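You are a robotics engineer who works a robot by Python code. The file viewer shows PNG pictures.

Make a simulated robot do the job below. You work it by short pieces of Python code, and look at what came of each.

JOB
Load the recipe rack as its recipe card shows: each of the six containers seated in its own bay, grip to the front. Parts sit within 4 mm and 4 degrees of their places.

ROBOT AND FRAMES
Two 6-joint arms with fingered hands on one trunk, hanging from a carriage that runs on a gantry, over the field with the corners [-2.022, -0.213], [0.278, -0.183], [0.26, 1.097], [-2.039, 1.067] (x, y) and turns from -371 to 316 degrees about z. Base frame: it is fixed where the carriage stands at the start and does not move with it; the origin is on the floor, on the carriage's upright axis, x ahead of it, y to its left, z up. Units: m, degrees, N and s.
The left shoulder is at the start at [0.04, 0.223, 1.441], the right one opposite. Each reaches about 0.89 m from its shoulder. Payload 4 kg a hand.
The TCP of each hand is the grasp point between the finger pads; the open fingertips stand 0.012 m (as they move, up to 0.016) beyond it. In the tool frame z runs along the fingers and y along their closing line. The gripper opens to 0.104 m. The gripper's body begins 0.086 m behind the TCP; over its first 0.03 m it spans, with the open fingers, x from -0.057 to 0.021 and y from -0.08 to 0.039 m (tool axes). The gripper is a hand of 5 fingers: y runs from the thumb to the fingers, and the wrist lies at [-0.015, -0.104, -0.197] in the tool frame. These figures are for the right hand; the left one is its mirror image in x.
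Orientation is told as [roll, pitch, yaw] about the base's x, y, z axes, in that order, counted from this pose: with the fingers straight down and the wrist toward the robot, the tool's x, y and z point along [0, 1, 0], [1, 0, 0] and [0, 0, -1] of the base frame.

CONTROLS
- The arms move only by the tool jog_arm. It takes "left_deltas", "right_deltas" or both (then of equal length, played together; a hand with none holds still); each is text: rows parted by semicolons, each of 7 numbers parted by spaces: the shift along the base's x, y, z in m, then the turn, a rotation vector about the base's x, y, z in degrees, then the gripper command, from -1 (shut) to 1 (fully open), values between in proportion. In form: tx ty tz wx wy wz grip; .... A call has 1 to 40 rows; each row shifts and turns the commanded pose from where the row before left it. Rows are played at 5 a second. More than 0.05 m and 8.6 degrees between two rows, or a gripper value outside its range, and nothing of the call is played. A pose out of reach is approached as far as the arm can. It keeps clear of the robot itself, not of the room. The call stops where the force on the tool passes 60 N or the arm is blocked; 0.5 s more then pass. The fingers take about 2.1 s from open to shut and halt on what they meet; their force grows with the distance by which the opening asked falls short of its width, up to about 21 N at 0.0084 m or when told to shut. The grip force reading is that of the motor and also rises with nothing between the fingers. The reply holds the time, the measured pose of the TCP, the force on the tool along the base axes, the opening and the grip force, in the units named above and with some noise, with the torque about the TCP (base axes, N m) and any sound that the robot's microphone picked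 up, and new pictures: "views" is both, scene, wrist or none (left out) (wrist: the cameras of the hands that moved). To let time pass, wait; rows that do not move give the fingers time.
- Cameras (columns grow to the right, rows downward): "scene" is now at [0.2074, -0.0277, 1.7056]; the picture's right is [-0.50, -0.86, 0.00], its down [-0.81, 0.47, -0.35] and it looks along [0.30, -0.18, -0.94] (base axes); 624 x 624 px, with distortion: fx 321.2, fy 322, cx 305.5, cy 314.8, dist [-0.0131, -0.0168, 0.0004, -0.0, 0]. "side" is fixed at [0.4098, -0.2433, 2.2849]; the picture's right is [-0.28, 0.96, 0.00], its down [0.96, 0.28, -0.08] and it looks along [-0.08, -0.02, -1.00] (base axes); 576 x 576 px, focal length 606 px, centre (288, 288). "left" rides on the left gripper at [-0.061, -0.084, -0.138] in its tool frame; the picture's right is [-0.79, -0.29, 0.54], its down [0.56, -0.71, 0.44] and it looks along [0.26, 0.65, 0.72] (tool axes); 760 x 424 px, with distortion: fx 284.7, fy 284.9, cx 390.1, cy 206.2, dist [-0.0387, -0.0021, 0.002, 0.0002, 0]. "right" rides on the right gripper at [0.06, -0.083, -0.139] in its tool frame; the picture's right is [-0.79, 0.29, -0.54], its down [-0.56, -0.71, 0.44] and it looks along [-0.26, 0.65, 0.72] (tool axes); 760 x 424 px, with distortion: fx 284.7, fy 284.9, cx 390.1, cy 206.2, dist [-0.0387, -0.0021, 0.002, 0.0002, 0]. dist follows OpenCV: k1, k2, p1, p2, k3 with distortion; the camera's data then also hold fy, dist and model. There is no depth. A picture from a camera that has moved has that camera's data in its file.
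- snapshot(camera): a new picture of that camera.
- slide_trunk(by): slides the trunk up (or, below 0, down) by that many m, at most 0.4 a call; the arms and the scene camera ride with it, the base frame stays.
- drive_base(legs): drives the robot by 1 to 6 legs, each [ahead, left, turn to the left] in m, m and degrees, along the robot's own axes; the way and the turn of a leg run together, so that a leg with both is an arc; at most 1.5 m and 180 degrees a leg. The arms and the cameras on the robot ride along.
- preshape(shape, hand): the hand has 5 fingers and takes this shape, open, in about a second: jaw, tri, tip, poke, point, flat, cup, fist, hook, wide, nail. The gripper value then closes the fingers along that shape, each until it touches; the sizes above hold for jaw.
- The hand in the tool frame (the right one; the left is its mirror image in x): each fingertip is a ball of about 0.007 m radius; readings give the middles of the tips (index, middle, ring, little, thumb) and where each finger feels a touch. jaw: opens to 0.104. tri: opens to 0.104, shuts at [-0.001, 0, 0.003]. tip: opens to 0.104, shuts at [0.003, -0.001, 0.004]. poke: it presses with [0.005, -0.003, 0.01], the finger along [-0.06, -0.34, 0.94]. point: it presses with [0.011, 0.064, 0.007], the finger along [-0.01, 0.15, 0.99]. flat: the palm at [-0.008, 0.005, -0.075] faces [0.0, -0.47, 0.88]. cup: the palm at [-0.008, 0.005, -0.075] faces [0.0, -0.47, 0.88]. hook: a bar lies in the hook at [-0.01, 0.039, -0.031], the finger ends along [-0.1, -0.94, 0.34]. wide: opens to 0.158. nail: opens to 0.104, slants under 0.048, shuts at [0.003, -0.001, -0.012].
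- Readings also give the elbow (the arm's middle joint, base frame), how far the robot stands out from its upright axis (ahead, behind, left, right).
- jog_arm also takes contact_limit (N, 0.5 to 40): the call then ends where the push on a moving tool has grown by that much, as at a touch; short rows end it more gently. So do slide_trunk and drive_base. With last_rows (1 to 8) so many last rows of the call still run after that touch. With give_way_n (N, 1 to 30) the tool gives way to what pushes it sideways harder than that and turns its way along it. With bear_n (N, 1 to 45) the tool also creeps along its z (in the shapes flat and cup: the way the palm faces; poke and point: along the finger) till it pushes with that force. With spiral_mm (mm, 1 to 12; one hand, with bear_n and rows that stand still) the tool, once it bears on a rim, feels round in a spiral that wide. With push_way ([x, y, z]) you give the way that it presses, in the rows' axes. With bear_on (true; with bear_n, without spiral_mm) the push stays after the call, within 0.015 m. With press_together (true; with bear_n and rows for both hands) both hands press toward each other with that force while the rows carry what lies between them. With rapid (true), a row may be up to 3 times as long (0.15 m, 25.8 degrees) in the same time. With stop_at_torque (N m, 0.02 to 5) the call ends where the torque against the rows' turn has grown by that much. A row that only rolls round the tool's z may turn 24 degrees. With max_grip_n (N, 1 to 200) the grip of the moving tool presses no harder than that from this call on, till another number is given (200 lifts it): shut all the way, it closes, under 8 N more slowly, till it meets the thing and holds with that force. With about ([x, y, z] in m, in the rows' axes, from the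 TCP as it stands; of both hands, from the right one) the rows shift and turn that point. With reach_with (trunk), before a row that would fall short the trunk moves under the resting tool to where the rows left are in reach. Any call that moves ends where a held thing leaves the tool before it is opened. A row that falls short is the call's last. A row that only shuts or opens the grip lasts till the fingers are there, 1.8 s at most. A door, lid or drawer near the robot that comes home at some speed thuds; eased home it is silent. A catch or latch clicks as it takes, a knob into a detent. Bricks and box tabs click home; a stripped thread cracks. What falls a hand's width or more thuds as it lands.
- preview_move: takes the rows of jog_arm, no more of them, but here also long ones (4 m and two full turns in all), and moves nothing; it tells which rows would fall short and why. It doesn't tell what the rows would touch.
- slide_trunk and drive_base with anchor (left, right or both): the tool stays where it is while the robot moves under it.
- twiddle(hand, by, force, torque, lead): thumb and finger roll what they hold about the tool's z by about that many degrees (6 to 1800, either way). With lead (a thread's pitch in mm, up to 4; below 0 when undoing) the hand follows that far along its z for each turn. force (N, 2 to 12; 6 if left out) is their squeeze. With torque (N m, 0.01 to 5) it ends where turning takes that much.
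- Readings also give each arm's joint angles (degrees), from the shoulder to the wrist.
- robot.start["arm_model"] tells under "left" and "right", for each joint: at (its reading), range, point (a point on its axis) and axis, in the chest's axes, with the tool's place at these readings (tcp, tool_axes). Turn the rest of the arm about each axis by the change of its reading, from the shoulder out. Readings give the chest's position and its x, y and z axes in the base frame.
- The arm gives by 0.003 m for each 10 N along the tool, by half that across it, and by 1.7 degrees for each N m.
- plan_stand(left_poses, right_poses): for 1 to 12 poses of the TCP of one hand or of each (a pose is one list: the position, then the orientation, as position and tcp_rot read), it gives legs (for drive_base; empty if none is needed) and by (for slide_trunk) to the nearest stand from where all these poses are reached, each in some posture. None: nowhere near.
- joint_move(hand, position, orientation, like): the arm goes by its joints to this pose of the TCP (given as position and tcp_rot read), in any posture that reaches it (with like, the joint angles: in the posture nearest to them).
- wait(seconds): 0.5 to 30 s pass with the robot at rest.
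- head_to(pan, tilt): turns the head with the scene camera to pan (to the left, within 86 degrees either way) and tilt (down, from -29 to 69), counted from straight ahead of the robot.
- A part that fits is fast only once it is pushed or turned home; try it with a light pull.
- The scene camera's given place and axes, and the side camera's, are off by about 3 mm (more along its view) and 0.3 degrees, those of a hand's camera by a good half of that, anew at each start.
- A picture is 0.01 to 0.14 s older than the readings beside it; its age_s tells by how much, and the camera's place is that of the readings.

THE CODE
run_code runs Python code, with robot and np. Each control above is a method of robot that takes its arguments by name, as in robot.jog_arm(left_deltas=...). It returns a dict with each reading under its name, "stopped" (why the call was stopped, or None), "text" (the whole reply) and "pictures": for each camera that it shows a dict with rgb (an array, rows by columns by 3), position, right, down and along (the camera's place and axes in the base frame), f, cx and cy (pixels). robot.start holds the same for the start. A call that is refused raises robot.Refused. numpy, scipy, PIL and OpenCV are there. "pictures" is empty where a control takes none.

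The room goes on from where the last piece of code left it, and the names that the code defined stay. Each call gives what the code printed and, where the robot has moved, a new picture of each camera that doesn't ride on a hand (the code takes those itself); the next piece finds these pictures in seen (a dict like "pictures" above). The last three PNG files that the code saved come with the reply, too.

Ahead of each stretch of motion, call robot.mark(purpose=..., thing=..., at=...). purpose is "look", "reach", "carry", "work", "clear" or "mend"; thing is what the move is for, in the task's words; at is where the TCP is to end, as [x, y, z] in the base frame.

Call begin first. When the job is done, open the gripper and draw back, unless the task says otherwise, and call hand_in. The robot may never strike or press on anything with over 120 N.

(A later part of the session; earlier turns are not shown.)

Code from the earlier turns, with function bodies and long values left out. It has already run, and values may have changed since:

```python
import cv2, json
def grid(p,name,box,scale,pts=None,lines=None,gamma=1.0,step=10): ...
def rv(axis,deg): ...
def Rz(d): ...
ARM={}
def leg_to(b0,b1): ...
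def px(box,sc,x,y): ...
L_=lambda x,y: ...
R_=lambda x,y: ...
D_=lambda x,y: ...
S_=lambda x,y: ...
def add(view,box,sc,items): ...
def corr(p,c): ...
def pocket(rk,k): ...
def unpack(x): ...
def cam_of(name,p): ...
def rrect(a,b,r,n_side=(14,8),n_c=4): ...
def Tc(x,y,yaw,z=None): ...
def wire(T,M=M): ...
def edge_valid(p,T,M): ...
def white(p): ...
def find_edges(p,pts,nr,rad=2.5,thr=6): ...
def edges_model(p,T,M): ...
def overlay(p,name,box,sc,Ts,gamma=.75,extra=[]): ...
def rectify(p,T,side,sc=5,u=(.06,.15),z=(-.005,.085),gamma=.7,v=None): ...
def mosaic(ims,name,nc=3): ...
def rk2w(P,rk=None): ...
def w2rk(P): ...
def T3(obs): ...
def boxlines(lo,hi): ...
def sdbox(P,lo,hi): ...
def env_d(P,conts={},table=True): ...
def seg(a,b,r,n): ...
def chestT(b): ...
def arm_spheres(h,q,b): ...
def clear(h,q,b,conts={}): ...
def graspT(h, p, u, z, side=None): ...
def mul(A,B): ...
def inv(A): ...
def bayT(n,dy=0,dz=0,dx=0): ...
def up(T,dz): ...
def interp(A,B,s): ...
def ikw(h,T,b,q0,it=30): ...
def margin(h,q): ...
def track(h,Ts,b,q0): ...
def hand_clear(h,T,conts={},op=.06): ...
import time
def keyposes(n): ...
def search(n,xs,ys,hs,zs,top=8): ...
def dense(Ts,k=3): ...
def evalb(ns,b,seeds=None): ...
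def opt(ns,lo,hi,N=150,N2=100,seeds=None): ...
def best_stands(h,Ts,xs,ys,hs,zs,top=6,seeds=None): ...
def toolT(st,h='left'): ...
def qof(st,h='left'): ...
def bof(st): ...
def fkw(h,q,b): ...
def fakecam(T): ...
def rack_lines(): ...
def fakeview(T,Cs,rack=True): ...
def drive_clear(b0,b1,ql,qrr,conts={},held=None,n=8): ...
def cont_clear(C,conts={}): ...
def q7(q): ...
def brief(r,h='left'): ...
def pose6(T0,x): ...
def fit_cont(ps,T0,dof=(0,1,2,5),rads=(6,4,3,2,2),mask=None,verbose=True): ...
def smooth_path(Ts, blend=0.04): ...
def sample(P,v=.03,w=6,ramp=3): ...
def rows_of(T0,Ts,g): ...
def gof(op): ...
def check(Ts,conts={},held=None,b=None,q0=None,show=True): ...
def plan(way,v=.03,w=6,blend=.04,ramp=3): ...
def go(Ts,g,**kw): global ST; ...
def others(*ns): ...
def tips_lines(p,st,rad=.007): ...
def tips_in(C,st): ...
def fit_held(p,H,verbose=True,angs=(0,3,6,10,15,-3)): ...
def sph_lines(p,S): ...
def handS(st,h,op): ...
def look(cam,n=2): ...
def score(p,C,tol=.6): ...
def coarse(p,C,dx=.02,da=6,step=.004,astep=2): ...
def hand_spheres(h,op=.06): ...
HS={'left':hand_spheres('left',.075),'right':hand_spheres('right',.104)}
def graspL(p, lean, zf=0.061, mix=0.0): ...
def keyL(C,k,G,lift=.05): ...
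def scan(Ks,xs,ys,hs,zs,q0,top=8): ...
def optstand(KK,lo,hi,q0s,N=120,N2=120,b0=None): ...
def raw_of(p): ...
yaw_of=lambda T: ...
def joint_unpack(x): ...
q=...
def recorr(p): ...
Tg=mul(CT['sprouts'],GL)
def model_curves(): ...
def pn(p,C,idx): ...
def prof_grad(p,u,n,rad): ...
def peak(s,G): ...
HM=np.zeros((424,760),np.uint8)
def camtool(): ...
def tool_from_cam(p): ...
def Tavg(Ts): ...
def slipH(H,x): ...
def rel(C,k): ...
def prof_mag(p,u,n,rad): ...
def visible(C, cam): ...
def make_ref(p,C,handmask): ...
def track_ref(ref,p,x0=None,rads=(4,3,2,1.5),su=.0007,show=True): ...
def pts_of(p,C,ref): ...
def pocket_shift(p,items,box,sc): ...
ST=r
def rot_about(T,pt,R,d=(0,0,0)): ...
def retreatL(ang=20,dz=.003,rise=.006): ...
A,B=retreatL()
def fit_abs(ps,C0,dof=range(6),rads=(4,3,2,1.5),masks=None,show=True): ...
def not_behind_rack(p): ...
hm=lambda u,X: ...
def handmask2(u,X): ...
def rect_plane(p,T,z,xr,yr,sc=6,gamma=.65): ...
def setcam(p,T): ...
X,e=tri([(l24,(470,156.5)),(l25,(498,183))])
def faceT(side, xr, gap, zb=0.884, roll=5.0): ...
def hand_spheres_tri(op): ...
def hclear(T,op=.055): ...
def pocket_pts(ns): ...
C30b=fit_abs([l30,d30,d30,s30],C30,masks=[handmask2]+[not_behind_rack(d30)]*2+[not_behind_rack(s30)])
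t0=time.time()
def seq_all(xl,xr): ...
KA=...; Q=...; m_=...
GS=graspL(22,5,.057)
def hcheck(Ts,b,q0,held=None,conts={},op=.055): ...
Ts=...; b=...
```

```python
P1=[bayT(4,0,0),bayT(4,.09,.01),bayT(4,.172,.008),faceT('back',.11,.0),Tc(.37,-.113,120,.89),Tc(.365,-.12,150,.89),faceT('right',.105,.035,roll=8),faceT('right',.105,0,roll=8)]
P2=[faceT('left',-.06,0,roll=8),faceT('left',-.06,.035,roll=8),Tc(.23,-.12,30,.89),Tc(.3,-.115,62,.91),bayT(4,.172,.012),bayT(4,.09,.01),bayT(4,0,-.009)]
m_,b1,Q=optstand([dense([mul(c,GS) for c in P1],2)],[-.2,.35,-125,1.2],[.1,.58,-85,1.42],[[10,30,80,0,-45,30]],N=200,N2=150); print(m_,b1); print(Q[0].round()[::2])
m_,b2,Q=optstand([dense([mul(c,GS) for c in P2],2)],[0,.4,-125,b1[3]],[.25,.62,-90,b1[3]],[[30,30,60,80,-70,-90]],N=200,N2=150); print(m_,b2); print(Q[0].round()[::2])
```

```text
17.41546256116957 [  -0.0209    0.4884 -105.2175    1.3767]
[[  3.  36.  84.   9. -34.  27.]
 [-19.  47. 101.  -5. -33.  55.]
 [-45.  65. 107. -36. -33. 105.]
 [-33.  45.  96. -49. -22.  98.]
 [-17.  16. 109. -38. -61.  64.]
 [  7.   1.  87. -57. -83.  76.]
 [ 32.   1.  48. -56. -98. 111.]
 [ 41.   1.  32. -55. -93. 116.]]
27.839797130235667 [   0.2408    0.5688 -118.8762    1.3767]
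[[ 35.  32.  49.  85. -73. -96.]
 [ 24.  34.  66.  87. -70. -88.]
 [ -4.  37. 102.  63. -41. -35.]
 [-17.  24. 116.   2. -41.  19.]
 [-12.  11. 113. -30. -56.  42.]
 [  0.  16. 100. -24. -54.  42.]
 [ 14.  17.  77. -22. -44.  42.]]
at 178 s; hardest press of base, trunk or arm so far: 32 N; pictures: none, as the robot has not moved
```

```python
b1=np.array([-.02,.485,-105.2,bof(ST)[3]])
print(hcheck(dense([mul(c,GS) for c in P1],3),b1,np.array([0,30,86,0,-35,30.]),GS,others('sprouts'))[0][:,4].max())
Cnow=C30b
def approachL(C,G,ang=16,dz=.013,op=.076):
    Tg=mul(C,G); th=Tg[0]@[0,-op/2-.009,.003]+Tg[1]; ax=C[0]@[0,1,0]
    A=rot_about(Tg,th,rv(ax,ang),(0,0,dz)); B=(A[0],A[1]+C[0]@[.04,0,.004]); return B,A,Tg
B,A,Tg=approachL(Cnow,GS)
Ts=plan([B,A,Tg],v=.02,w=4,blend=.012,ramp=2)
for T in Ts: print(hclear(T,.076)[0],((np.array(ST['left_fingertips'])[[0,1,4]]@T[0].T+T[1]-Cnow[1])@Cnow[0]*1000).round().ravel())
q,e=ikw('left',toolT(ST),b1,qof(ST)); print(q.round(),e); hcheck(Ts,b1,q,op=.076)
```

```text
IK FAIL
Traceback (most recent call last):
  File "code65", line 3, in <module>
    print(hcheck(dense([mul(c,GS) for c in P1],3),b1,np.array([0,30,86,0,-35,30.]),GS,others('sprouts'))[0][:,4].max())
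          ~~~~~~~~~~~~~~~~~~~~~~~~~~~~~~~~~~~~~~~~~~~~~~~~~~~~~~~~~~~~~~~~~~~~~~~~~~~~~~~~~~~~~~~~~~~~~~^^^
TypeError: 'NoneType' object is not subscriptable
at 178 s; hardest press of base, trunk or arm so far: 32 N; pictures: none, as the robot has not moved
```

```python
q=np.array([0,30,86,0,-35,30.])
for T in dense([mul(c,GS) for c in P1],2):
    q,e=ikw('left',T,b1,q); print(T[1],q.round(),round(e,4))
```

```text
[ 0.3794 -0.195   0.9526] [  2.  39.  89.  10. -37.  29.] 0.0
[ 0.3788 -0.15    0.9576] [ -9.  45.  98.   4. -37.  42.] 0.0
[ 0.3782 -0.105   0.9626] [-23.  53. 105.  -5. -35.  62.] 0.0
[ 0.3776 -0.064   0.9616] [-39.  66. 108. -23. -34.  93.] 0.0
[ 0.377  -0.023   0.9606] [-56.  83. 110. -43. -41. 130.] 0.0434
[ 0.3736 -0.0272  0.9372] [-66.  95. 106. -45. -52. 146.] 0.0226
[ 0.3703 -0.0313  0.9139] [-66. 105. 104. -46. -62. 158.] 0.1348
[ 0.3432 -0.0259  0.9247] [-66. 114. 116. -22. -77. 156.] 0.1439
[ 0.3162 -0.0204  0.9356] [-66. 130. 125.   5. -87. 167.] 0.1308
[ 0.2941 -0.0436  0.9356] [-66. 147. 122.  35. -79. 172.] 0.0904
[ 0.2721 -0.0667  0.9356] [-66. 147. 116.  60. -64. 172.] 0.1072
[ 0.266  -0.0992  0.9294] [-66. 147. 106.  82. -55. 172.] 0.17
[ 0.2598 -0.1316  0.9233] [-66. 147.  91. 109. -53. 172.] 0.2532
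[ 0.2601 -0.1491  0.9233] [-66. 147.  87. 112. -54. 172.] 0.2761
[ 0.2603 -0.1666  0.9233] [-66. 147.  83. 114. -55. 172.] 0.2989
at 178 s; hardest press of base, trunk or arm so far: 32 N; pictures: none, as the robot has not moved
```

```python
def margin(h,q):
    rng=ARM[h]['rng']; return min((q-rng[:,0]).min(),(rng[:,1]-q).min(),abs(q[4])*.8,q[2]-15,85-q[1])
P1=[bayT(4,0,0),bayT(4,.0,.012),bayT(4,.085,.012),Tc(.355,-.155,108,.919),Tc(.35,-.125,140,.919),Tc(.36,-.125,172,.905),faceT('right',.105,.035,roll=8),faceT('right',.105,0,roll=8)]
m_,b1,Q=optstand([dense([mul(c,GS) for c in P1],2)],[-.2,.35,-125,1.3497],[.1,.58,-85,1.3497],[[10,30,80,0,-45,30]],N=150,N2=150); print(m_,b1); print(Q[0].round()[::2])
hcheck(dense([mul(c,GS) for c in P1[1:-1]],4),b1,Q[0][0],GS,others('sprouts'))
Cnow=C30b
def approachL(C,G,ang=16,dz=.013,op=.076):
    Tg=mul(C,G); th=Tg[0]@[0,-op/2-.009,.003]+Tg[1]; ax=C[0]@[0,1,0]
    A=rot_about(Tg,th,rv(ax,ang),(0,0,dz)); B=(A[0],A[1]+C[0]@[.04,0,.004]); return B,A,Tg
B,A,Tg=approachL(Cnow,GS)
Ts=plan([B,A,Tg],v=.02,w=4,blend=.012,ramp=2)
for T in Ts: print(hclear(T,.076)[0],((np.array(ST['left_fingertips'])[[0,1,4]]@T[0].T+T[1]-Cnow[1])@Cnow[0]*1000).round().ravel())
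q,e=ikw('left',toolT(ST),b1,qof(ST)); print(q.round(),e); _=hcheck(Ts,b1,q,op=.076)
```

```text
24.81371573257472 [ -0.2      0.4296 -88.918    1.3497]
[[ 23.  36.  69.  44. -37. -18.]
 [ 23.  37.  71.  43. -38. -17.]
 [  0.  48.  90.  42. -31.   3.]
 [-13.  42. 106.  -2. -43.  46.]
 [  3.  12. 102. -37. -70.  53.]
 [ 26.   2.  67. -57. -87.  79.]
 [ 31.   2.  54. -57. -86.  97.]
 [ 39.   2.  40. -58. -83. 102.]]
rows 21 margin 25 maxstep 15.2 end [ 31.   2.  54. -57. -86.  97.] {'rack': 0.016, 'table': 0.039, 'onion': 0.074, 'c:rack': 0.012, 'c:table': 0.012, 'c:tomato': 0.07, 'c:ginger': 0.047}
0.086 [178.  38. 114. 181.  21. 119. 254.  29.  67.]
0.077 [167.  33. 111. 170.  16. 115. 242.  24.  63.]
0.064 [151.  26. 107. 154.   8. 110. 225.  16.  57.]
0.051 [135.  18. 102. 137.   0. 104. 208.   9.  50.]
0.039 [119.  11.  98. 120.  -7.  99. 191.   2.  45.]
0.026 [100.  10.  95. 101.  -8.  96. 171.   0.  42.]
0.02 [ 81.  10.  92.  82.  -8.  93. 152.   0.  39.]
0.023 [ 73.  10.  84.  74.  -8.  85. 148.   0.  35.]
0.026 [ 70.   9.  75.  71.  -8.  76. 148.   0.  32.]
0.024 [ 67.   9.  66.  68.  -9.  68. 148.   0.  29.]
0.025 [ 65.   9.  61.  66.  -9.  62. 148.   0.  27.]
0.025 [ 64.   9.  58.  65.  -9.  59. 148.   0.  26.]
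[-14.  47. 100. -16. -26.  49.] 0.0
rows 12 margin 13 maxstep 19.6 end [ 24.  36.  68.  45. -39. -18.] {'rack': 0.02, 'table': 0.065}
at 178 s; hardest press of base, trunk or arm so far: 32 N; pictures: none, as the robot has not moved
```

```python
B,A,Tg=approachL(Cnow,GS,op=.084)
Tsa=plan([B,A,Tg],v=.02,w=4,blend=.012,ramp=2)
m_,b1,Q=optstand([Tsa[::2]+dense([mul(c,GS) for c in P1],2)],[-.2,.35,-125,1.3497],[.1,.58,-85,1.3497],[[-10,40,100,-20,-40,50]],N=150,N2=150); print(m_,b1); print(Q[0].round()[::2])
assert m_>18
robot.mark(purpose='mend',thing='bean sprouts container, not seated: take it again',at=[float(a) for a in Tg[1]])
r=robot.drive_base(legs=[leg_to(bof(ST)[:3],b1[:3])],anchor='left'); ST=r; brief(r)
lx=look('left',1); dx=look('side',2)
Cnow=fit_abs([lx,dx,dx,dx],C30b,masks=[handmask2]+[not_behind_rack(dx)]*3); rel(Cnow,4)
B,A,Tg=approachL(Cnow,GS,op=.084)
Ts=plan([B,A,Tg],v=.02,w=4,blend=.012,ramp=2); qs,res=hcheck(Ts,bof(ST),qof(ST),op=.084); assert res['rack']>.012
r=go(Ts,gof(.084))
l31=look('left',1); C31=fit_abs([l31],Cnow,masks=[lambda u,X:HM[np.clip(u[:,1].astype(int),0,423),np.clip(u[:,0].astype(int),0,759)]==0]); rel(C31,4); print(tips_in(C31,ST))
grid(l31,'a.png',(300,60,560,390),3.6,gamma=.65,pts=pn(l31,C31,np.where(visible(C31,l31['position']))[0])[0])
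```

```text
18.010616736006394 [ -0.1746   0.4236 -85.       1.3497]
[[ -5.  34. 103.  -3. -31.  23.]
 [  7.  36.  88.  38. -23.  -6.]
 [ 21.  30.  75.  41. -34. -18.]
 [ 26.  28.  71.  37. -40. -19.]
 [ 26.  29.  73.  36. -42. -17.]
 [  6.  39.  92.  37. -39.  -3.]
 [ -5.  29. 108.  -1. -48.  30.]
 [  6.   2. 100. -44. -67.  48.]
 [ 27.  -5.  65. -63. -86.  79.]
 [ 32.  -4.  51. -63. -85.  98.]
 [ 41.  -4.  37. -63. -83. 104.]]
t 183.4 stopped: None | pos [0.3481, -0.0796, 1.0074] rot [19.7, -32.7, -88.3] F [-0.1, 0.2, 0.7] M [-0.01, 0.01, 0.02] open 0.0739 0.0 q [-5.4, 33.5, 0.0, 104.3, -6.1, -32.0, 24.6] base [-0.1747, 0.4234, -85.1] 1.3506
abs fit inliers 483 of 613 pos [ 0.382  -0.3019  0.9022] rpy [ 2.78 -1.   90.64]
vs bay 4 : out 0.2  right -0.8  up -4.8 mm; roll 2.78 pitch -1.00 yaw -0.15
rows 13 margin 17 maxstep 13.0 end [ 27.  29.  69.  41. -41. -20.] {'rack': 0.022, 'table': 0.06}
t 190.9 stopped: None | pos [0.3838, -0.1965, 0.9509] rot [2.0, -21.0, -88.1] F [0.2, 0.0, -0.2] M [-0.02, 0.0, 0.02] open 0.0838 0.0 q [27.5, 28.9, 0.0, 68.2, 40.8, -41.6, -20.0] base [-0.1748, 0.4234, -85.1] 1.3506
    left joints allow a turn about the tool's z of: [40.0, -120.0]
   err mm [ 1.1 -0.9  1.3] deg [-0.03  0.02  0.13]
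abs fit inliers 137 of 194 pos [ 0.3831 -0.3015  0.902 ] rpy [ 3.26 -0.92 91.4 ]
vs bay 4 : out 0.6  right -1.9  up -5.0 mm; roll 3.26 pitch -0.92 yaw 0.62
[[ 57.9  10.   61. ]
 [ 59.2 -10.   63. ]
 [133.4 -21.1  97.7]
 [138.6 -36.7 104.5]
 [151.3  -2.1  25.9]]
at 192 s; hardest press of base, trunk or arm so far: 32 N; pictures: scene, side, a.png
```

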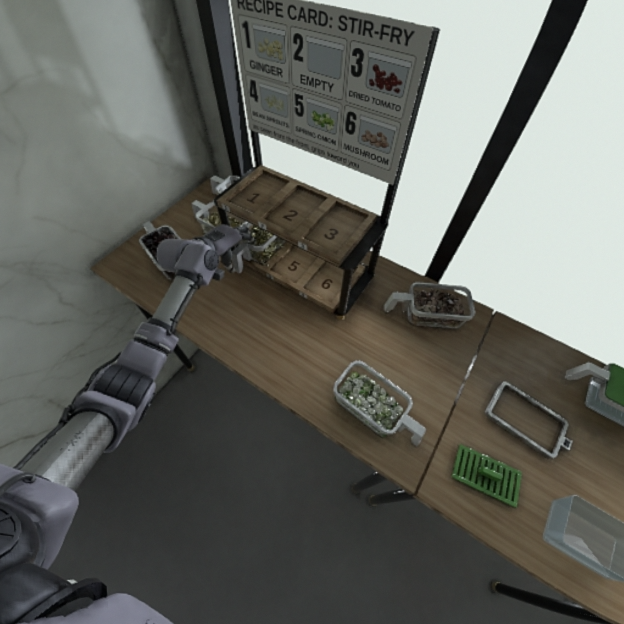

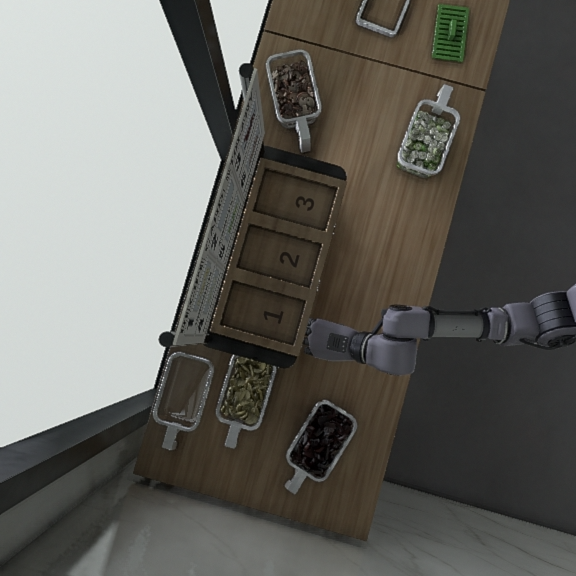

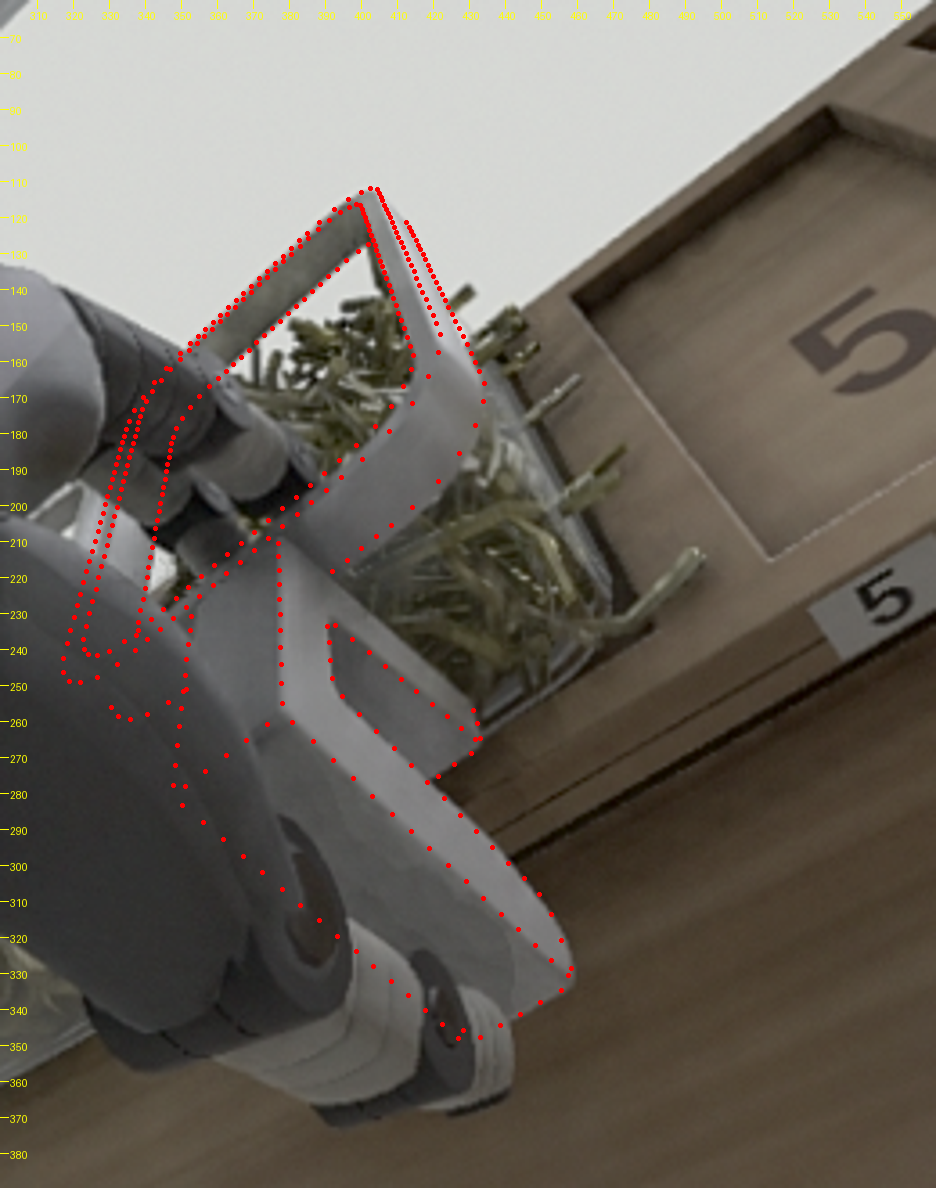

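```python
hmask=lambda u,X:HM[np.clip(u[:,1].astype(int),0,423),np.clip(u[:,0].astype(int),0,759)]==0
cv2.fillPoly(HM,[np.array([(380,290),(398,315),(425,320),(442,335),(444,365),(390,378),(340,360)])],1)
r=robot.jog_arm(left_deltas='0 0 -0.001 0 0 0 -1; 0 0 0 0 0 0 -1; 0 0 0 0 0 0 -1'); ST=r; brief(r)
l32=look('left',1); C32=fit_abs([l32],C31,masks=[hmask],rads=(4,2.5,1.5)); rel(C32,4); print(tips_in(C32,ST))
ref=make_ref(l32,C32,HM); H0=ref['H']; print(H0[1]*1000)
robot.mark(purpose='mend',thing='bean sprouts container, tuck in the sprouts that poke out',at=[.26,-.167,.925])
way=[up(C32,.016),bayT(4,.085,.013),Tc(.355,-.155,108,.92),Tc(.35,-.125,140,.92),Tc(.36,-.125,172,.905),faceT('right',.105,.035,roll=8)]
Ts=plan([mul(c,H0) for c in way],v=.022,w=4.5,blend=[0,.004,.03,.04,.04,.03,0],ramp=2); print(len(Ts))
r=go(Ts,-1)
l33=look('left',1); d33=look('side',1); s33=look('scene',1)
C33,x33=track_ref(ref,l33)
def relface(C):
    P=w2rk(np.array([[.06,.042,0],[-.06,.042,0],[.06,-.042,0],[-.06,-.042,0],[-.071,.03,0],[-.071,-.03,0]])@C[0].T+C[1]); print('foot gaps (R front,R back,L front,L back,B r,B l)',((P[:,1]-.0895)*1000).round(1),'z',P[:,2].round(4))
relface(C33); Cd=fit_cont([d33],C33,dof=(0,1,5),rads=(2,1.5)); relface(Cd)
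grid(l33,'a.png',(300,40,600,390),3.4,gamma=.65); grid(d33,'b.png',(295,260,385,390),9,gamma=.65); grid(s33,'c.png',(205,215,305,315),10,gamma=.65)
```

```text
t 197.0 stopped: None | pos [0.3829, -0.1978, 0.9501] rot [1.9, -21.1, -88.2] F [-0.1, -1.0, -0.4] M [0.03, 0.05, -0.03] open 0.0649 3.0 q [27.5, 28.8, 0.0, 68.1, 40.9, -41.4, -20.1] base [-0.1748, 0.4233, -85.1] 1.3506
    left_mean force: [0.19, -0.25, -0.01]
    left_touch: [[-0.0095, 0.037, -0.0115], [0.01, 0.0342, 0.0011], -, -, [-0.0005, -0.0338, 0.0066]]
    right_mean force: [0.29, 0.05, 0.09]
    left joints allow a turn about the tool's z of: [40.0, -120.0]
abs fit inliers 134 of 190 pos [ 0.3837 -0.3014  0.9019] rpy [ 3.36 -0.54 91.03]
vs bay 4 : out 0.6  right -2.5  up -5.1 mm; roll 3.36 pitch -0.54 yaw 0.24
[[ 65.6  11.1  57. ]
 [ 67.2  -8.7  58.8]
 [131.6 -18.7  97.7]
 [136.8 -34.3 104.5]
 [140.    0.5  29.8]]
[104.7716   0.1924  46.3976]
27
t 203.9 stopped: None | pos [0.2623, -0.1294, 0.9239] rot [-2.7, -21.3, 3.4] F [0.8, 0.4, -1.8] M [0.06, 0.09, -0.24] open 0.0513 20.8 q [32.4, -3.8, 0.0, 51.9, -61.8, -85.3, 96.9] base [-0.1748, 0.4233, -85.1] 1.3506
    left_touch: [[-0.0073, 0.0284, 0.0027], [0.0112, 0.0315, 0.0043], -, -, [0.0066, -0.0331, 0.0052]]
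    left joints allow a turn about the tool's z of: [200.0, -40.0]
   err mm [ 0.1  2.  -0.2] deg [0.19 0.13 0.1 ]
track: inliers 63 of 204 slip mm [ 1.  -1.5 -0.8] deg [-2.51  1.17  0.19]
foot gaps (R front,R back,L front,L back,B r,B l) [ 41.5  42.1 125.1 125.8  54.1 113.9] z [0.8799 0.8818 0.872  0.8739 0.8809 0.8752]
fit [ 0.3671 -0.1291  0.8769] rpy [   5.38    0.92 -176.59] n 39 med 0.55
foot gaps (R front,R back,L front,L back,B r,B l) [ 39.1  44.6 122.7 128.2  57.1 116.7] z [0.8799 0.8818 0.872  0.8739 0.8809 0.8752]
at 206 s; hardest press of base, trunk or arm so far: 32 N; pictures: scene, side, a.png, b.png, c.png
```

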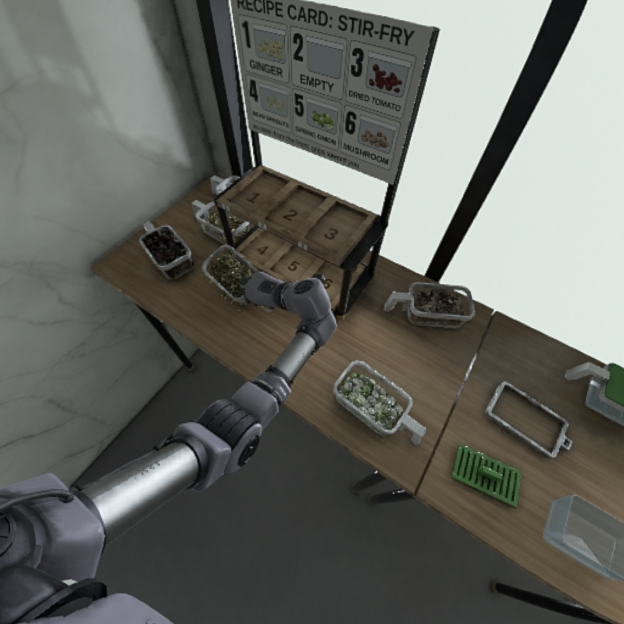

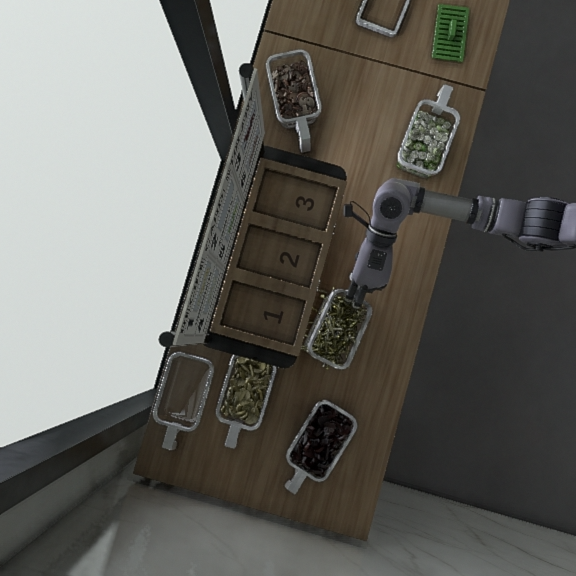

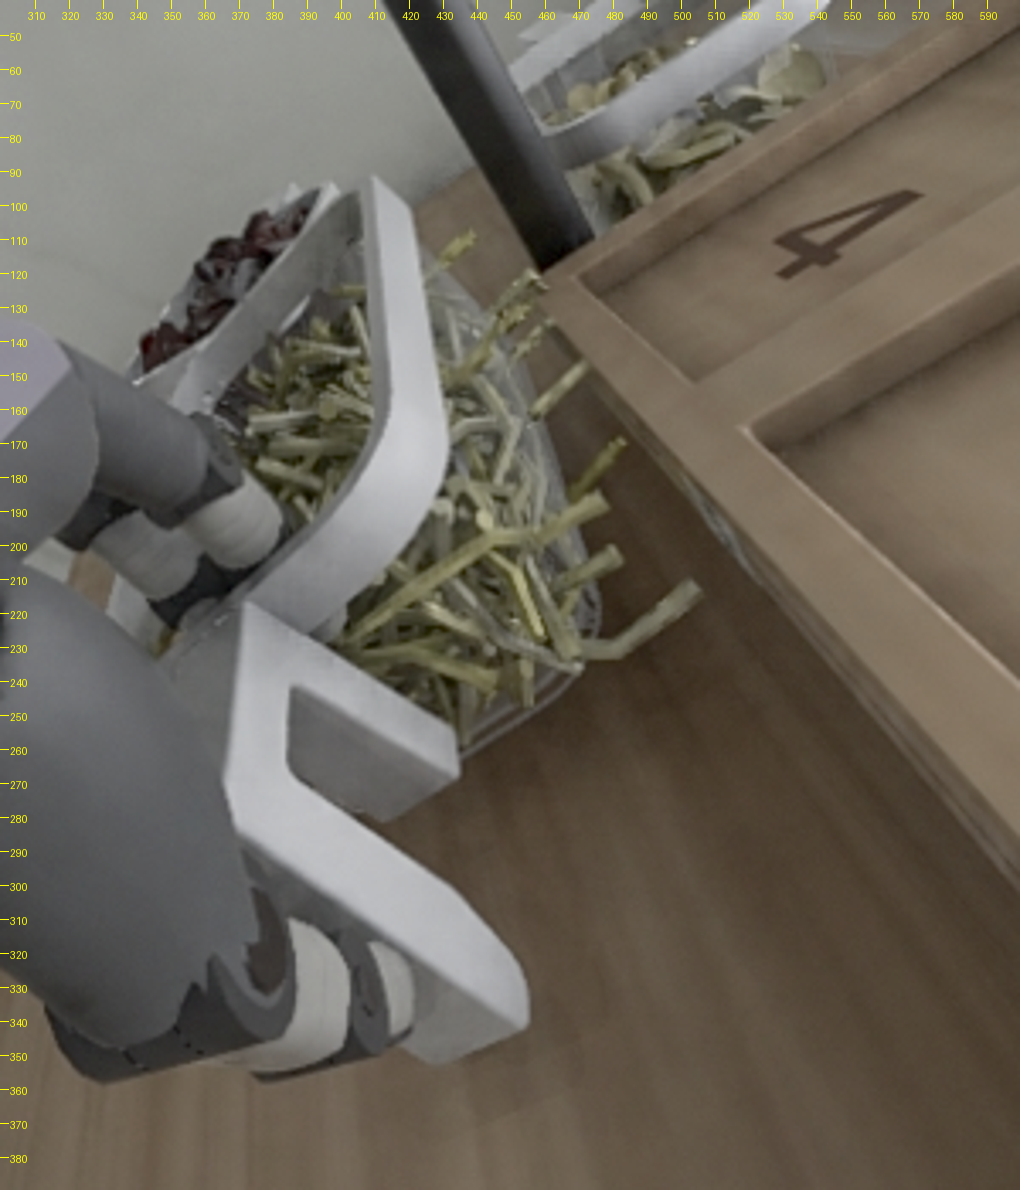

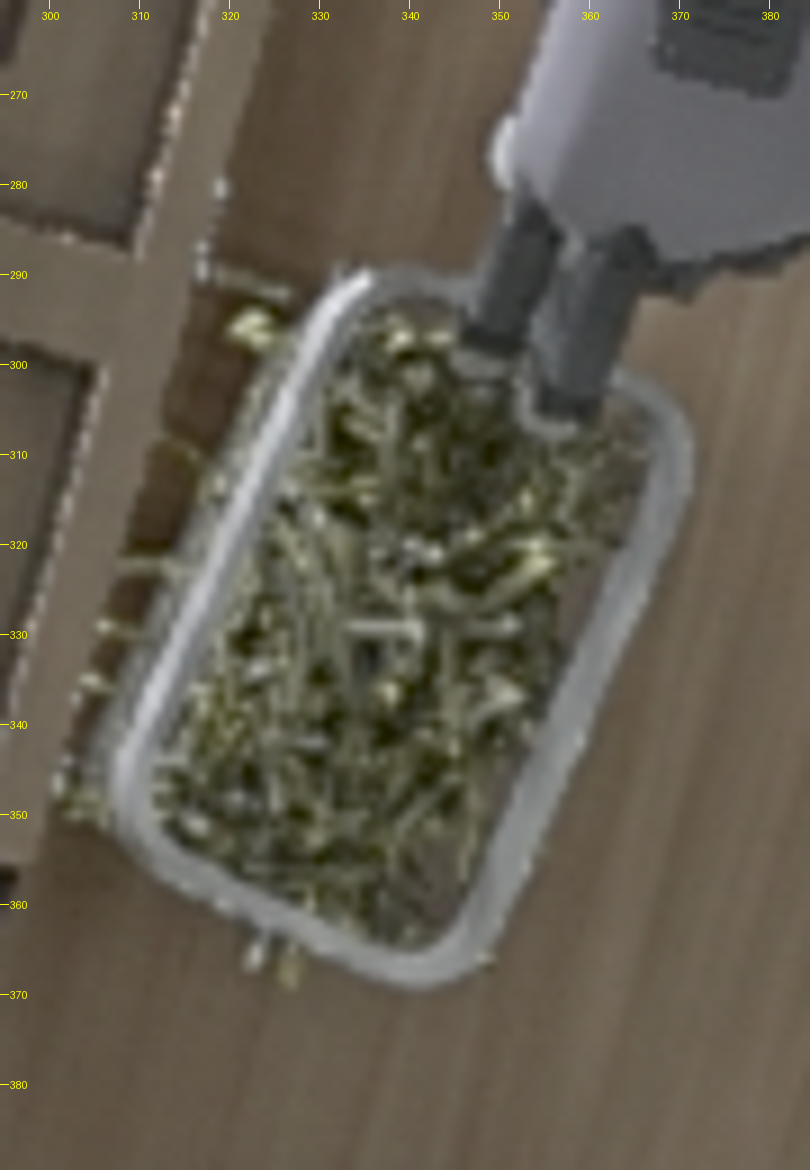

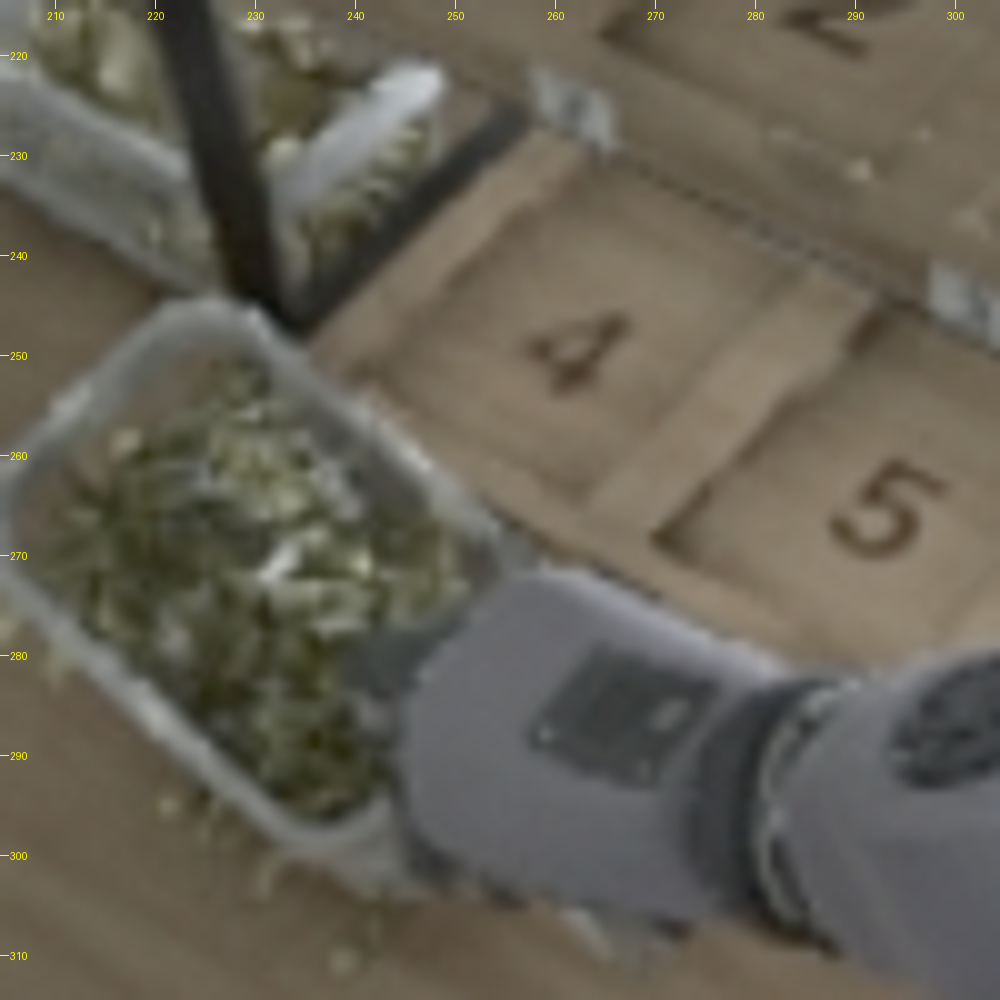

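```python
import inspect
ps=look('side',1); pl=look('left',1); psc=look('scene',1)
from PIL import Image
Image.fromarray(pl['rgb']).resize((1520,848),Image.LANCZOS).save('/tmp/l.png')
Image.fromarray(ps['rgb'][230:430,230:430]).resize((1000,1000),Image.LANCZOS).save('/tmp/s.png')
Image.fromarray(psc['rgb']).resize((1248,1248),Image.LANCZOS).save('/tmp/sc.png')
print(ST['text'])
```

```text
<lambda> (u, X)
t: 203.9
left_position: [0.2623, -0.1294, 0.9239]
left_tcp_rot: [-2.7, -21.3, 3.4]
left_contact_force: [0.8, 0.4, -1.8]
left_wrist_torque: [0.06, 0.09, -0.24]
left_opening: 0.0513
left_grip_force: 20.8
left_shape: tri
left_fingertips: [[-0.0097, 0.0334, 0.0044], [0.0101, 0.0368, 0.0044], [0.027, -0.0044, -0.066], [0.0442, -0.0071, -0.0696], [0.0081, -0.0374, 0.0031]]
left_touch: [[-0.0073, 0.0284, 0.0027], [0.0112, 0.0315, 0.0043], -, -, [0.0066, -0.0331, 0.0052]]
left_joint angles: [32.4, -3.8, 0.0, 51.9, -61.8, -85.3, 96.9]
left_elbow: [0.0439, 0.1889, 1.0741]
right_position: [-0.5724, -0.0524, 1.3903]
right_tcp_rot: [-0.4, 0.0, -85.0]
right_contact_force: [-0.1, -0.4, -0.2]
right_wrist_torque: [-0.06, 0.0, 0.01]
right_opening: 0.1037
right_grip_force: 0.2
right_shape: jaw
right_fingertips: [[0.011, 0.0577, 0.0027], [-0.01, 0.0592, 0.0038], [-0.0311, 0.0594, -0.0001], [-0.0548, 0.0549, -0.0179], [0.0003, -0.0594, 0.0013]]
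right_joint angles: [14.3, 130.1, 0.0, 117.9, 115.6, -51.9, 27.3]
right_elbow: [-0.6551, 0.364, 1.5698]
left joints allow a turn about the tool's z of: [200.0, -40.0]
trunk travel left (down, up): [-0.523, 0.277]
robot x, y, heading: [-0.1748, 0.4233, -85.1]
stands out: [0.656, 0.094, 0.439, 0.566]
chest position: [-0.1753, 0.4227, 1.3506]
chest axes: [[0.0896, -0.996, -0.0001], [0.996, 0.0896, -0.0001], [0.0001, -0.0001, 1.0]]
head pan, tilt: [30.0, 58.0]
hardest press of base, trunk or arm so far: 32 N
stops so far: 1
at 211 s; hardest press of base, trunk or arm so far: 32 N; pictures: l.png, s.png, sc.png
```

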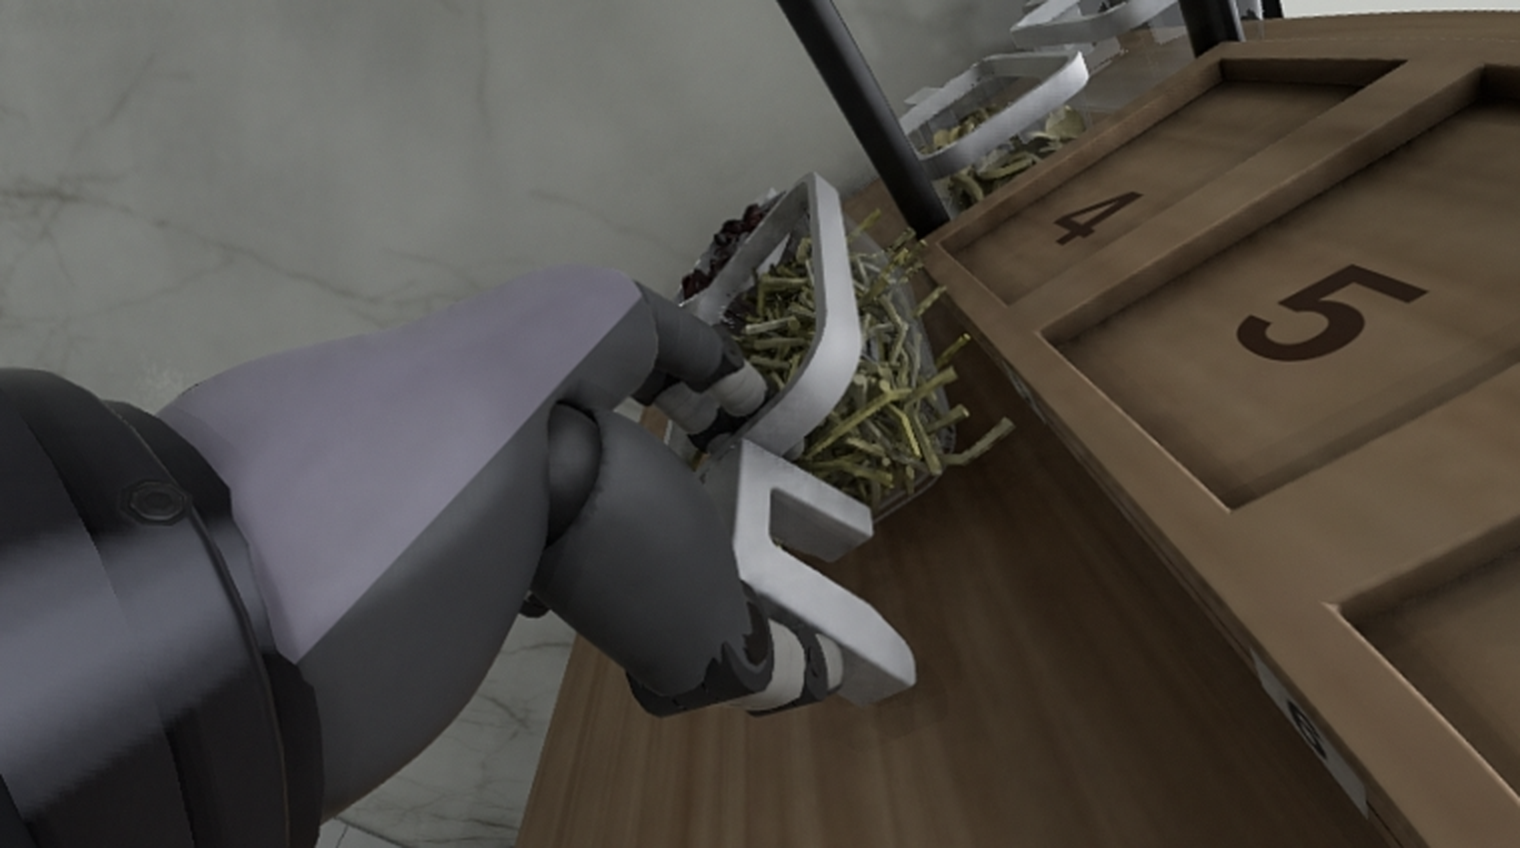

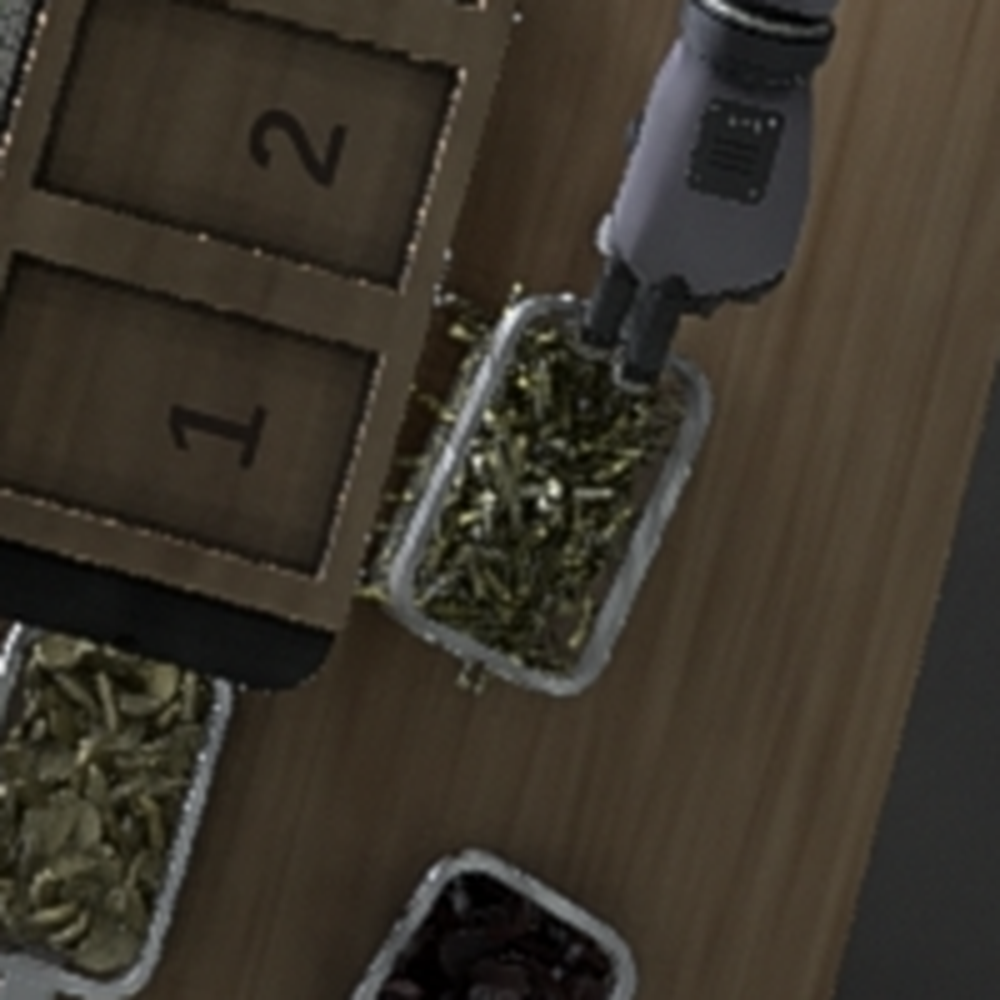

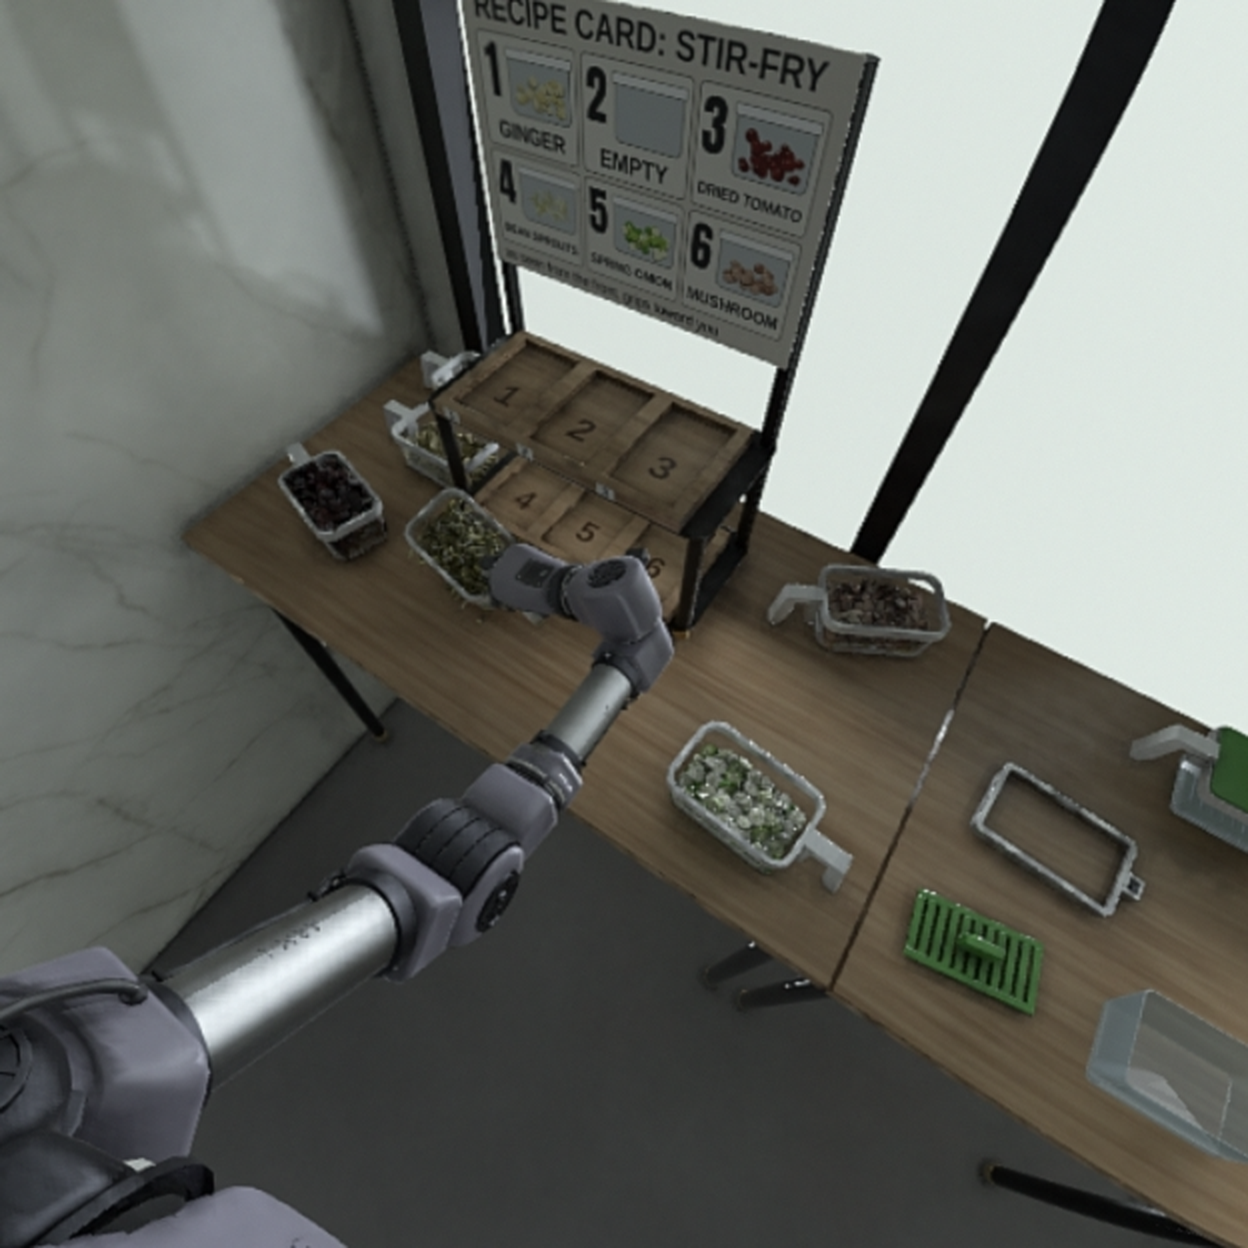

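```python
Tt=toolT(ST) if True else None
print(Tt)
C0=faceT('right',.105,.035,roll=8)
print(C0, H0)
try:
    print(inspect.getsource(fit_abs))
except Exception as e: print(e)
import dis
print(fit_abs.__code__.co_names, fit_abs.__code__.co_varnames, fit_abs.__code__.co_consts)
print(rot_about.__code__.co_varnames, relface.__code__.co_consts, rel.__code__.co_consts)
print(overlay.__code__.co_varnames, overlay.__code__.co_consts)
```

```text
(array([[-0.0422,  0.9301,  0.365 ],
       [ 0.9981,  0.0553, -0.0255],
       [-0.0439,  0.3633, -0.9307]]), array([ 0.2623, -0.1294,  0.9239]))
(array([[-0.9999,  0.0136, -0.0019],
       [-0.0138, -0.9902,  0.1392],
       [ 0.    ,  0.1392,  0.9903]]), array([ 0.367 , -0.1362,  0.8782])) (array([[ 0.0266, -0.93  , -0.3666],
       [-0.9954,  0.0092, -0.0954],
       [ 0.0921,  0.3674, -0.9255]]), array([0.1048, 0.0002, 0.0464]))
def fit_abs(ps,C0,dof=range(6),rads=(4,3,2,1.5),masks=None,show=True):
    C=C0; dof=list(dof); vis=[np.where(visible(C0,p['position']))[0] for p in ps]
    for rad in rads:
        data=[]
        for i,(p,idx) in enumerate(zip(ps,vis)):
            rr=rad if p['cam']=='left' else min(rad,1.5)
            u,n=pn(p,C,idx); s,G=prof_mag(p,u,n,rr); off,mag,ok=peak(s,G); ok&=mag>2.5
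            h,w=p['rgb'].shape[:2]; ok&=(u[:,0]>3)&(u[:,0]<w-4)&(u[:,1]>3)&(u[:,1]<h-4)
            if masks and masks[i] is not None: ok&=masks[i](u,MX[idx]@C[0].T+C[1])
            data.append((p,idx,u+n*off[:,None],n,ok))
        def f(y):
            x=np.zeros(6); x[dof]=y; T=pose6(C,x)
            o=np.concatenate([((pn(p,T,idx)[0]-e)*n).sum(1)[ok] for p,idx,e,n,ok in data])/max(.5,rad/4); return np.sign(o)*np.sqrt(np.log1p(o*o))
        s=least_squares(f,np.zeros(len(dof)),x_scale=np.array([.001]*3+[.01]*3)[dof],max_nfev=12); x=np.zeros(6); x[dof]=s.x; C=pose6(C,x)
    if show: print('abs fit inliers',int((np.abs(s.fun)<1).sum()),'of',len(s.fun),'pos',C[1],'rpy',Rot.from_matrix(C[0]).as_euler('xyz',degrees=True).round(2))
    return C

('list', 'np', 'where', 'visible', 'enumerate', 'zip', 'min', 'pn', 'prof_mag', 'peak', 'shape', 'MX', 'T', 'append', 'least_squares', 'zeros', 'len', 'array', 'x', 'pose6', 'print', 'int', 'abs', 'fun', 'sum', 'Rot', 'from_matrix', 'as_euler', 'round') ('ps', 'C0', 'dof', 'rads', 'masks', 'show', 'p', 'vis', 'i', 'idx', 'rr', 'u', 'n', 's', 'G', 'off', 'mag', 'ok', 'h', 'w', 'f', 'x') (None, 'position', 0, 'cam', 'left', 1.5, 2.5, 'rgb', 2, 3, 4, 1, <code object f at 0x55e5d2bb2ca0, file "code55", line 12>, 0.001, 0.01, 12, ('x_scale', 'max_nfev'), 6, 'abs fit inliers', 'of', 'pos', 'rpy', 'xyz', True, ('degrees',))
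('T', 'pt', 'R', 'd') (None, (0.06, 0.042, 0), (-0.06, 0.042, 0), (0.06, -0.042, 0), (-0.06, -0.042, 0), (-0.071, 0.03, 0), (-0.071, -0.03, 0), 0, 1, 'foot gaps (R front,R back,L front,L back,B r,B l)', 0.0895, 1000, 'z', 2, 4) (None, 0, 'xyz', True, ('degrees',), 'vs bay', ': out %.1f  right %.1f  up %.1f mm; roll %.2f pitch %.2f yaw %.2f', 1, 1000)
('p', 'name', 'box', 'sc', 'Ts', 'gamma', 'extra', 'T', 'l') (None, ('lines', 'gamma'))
at 211 s; hardest press of base, trunk or arm so far: 32 N; pictures: none, as the robot has not moved
```

```python
Tt=toolT(ST)
best=[]
for yw in (-12,-8):
  for rl in (0,6):
    Cg=rot_about(C0,Tt[1]+[0.035,0,0],Rz(yw)@rv(C0[0][:,0],rl))
    Cg=coarse(ps,Cg,dx=.008,da=2,step=.004,astep=2)
    Cf=fit_abs([pl,ps,psc],Cg,rads=(8,6,4,3,2,1.5),masks=[None,not_behind_rack(ps),None])
    best.append(Cf)
ims=[]
Cf=best[0]
mosaic([overlay(pl,'/tmp/a.png',(300,60,540,380),3,[Cf]),overlay(ps,'/tmp/a.png',(280,260,400,400),6,[Cf]),overlay(psc,'/tmp/a.png',(180,220,290,330),7,[Cf])],'/tmp/m.png')
relface(Cf); print(tips_in(Cf,ST))
```

```text
abs fit inliers 417 of 653 pos [ 0.362  -0.1499  0.8776] rpy [ 10.67   1.09 170.94]
abs fit inliers 455 of 661 pos [ 0.3616 -0.156   0.8783] rpy [ 15.12   1.99 169.65]
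abs fit inliers 404 of 639 pos [ 0.362  -0.1499  0.878 ] rpy [ 10.92   0.67 171.92]
abs fit inliers 394 of 627 pos [ 0.3614 -0.1529  0.8779] rpy [ 15.24   1.31 172.35]
foot gaps (R front,R back,L front,L back,B r,B l) [ 32.6  12.1 113.9  93.4  21.8  79.9] z [0.8842 0.8865 0.8687 0.871  0.8845 0.8734]
[[ 66.7   8.5  55.4]
 [ 67.5 -11.1  59.5]
 [133.1  -7.5 110.8]
 [140.2 -23.1 115.5]
 [135.6   1.   32.4]]
at 211 s; hardest press of base, trunk or arm so far: 32 N; pictures: a.png
```

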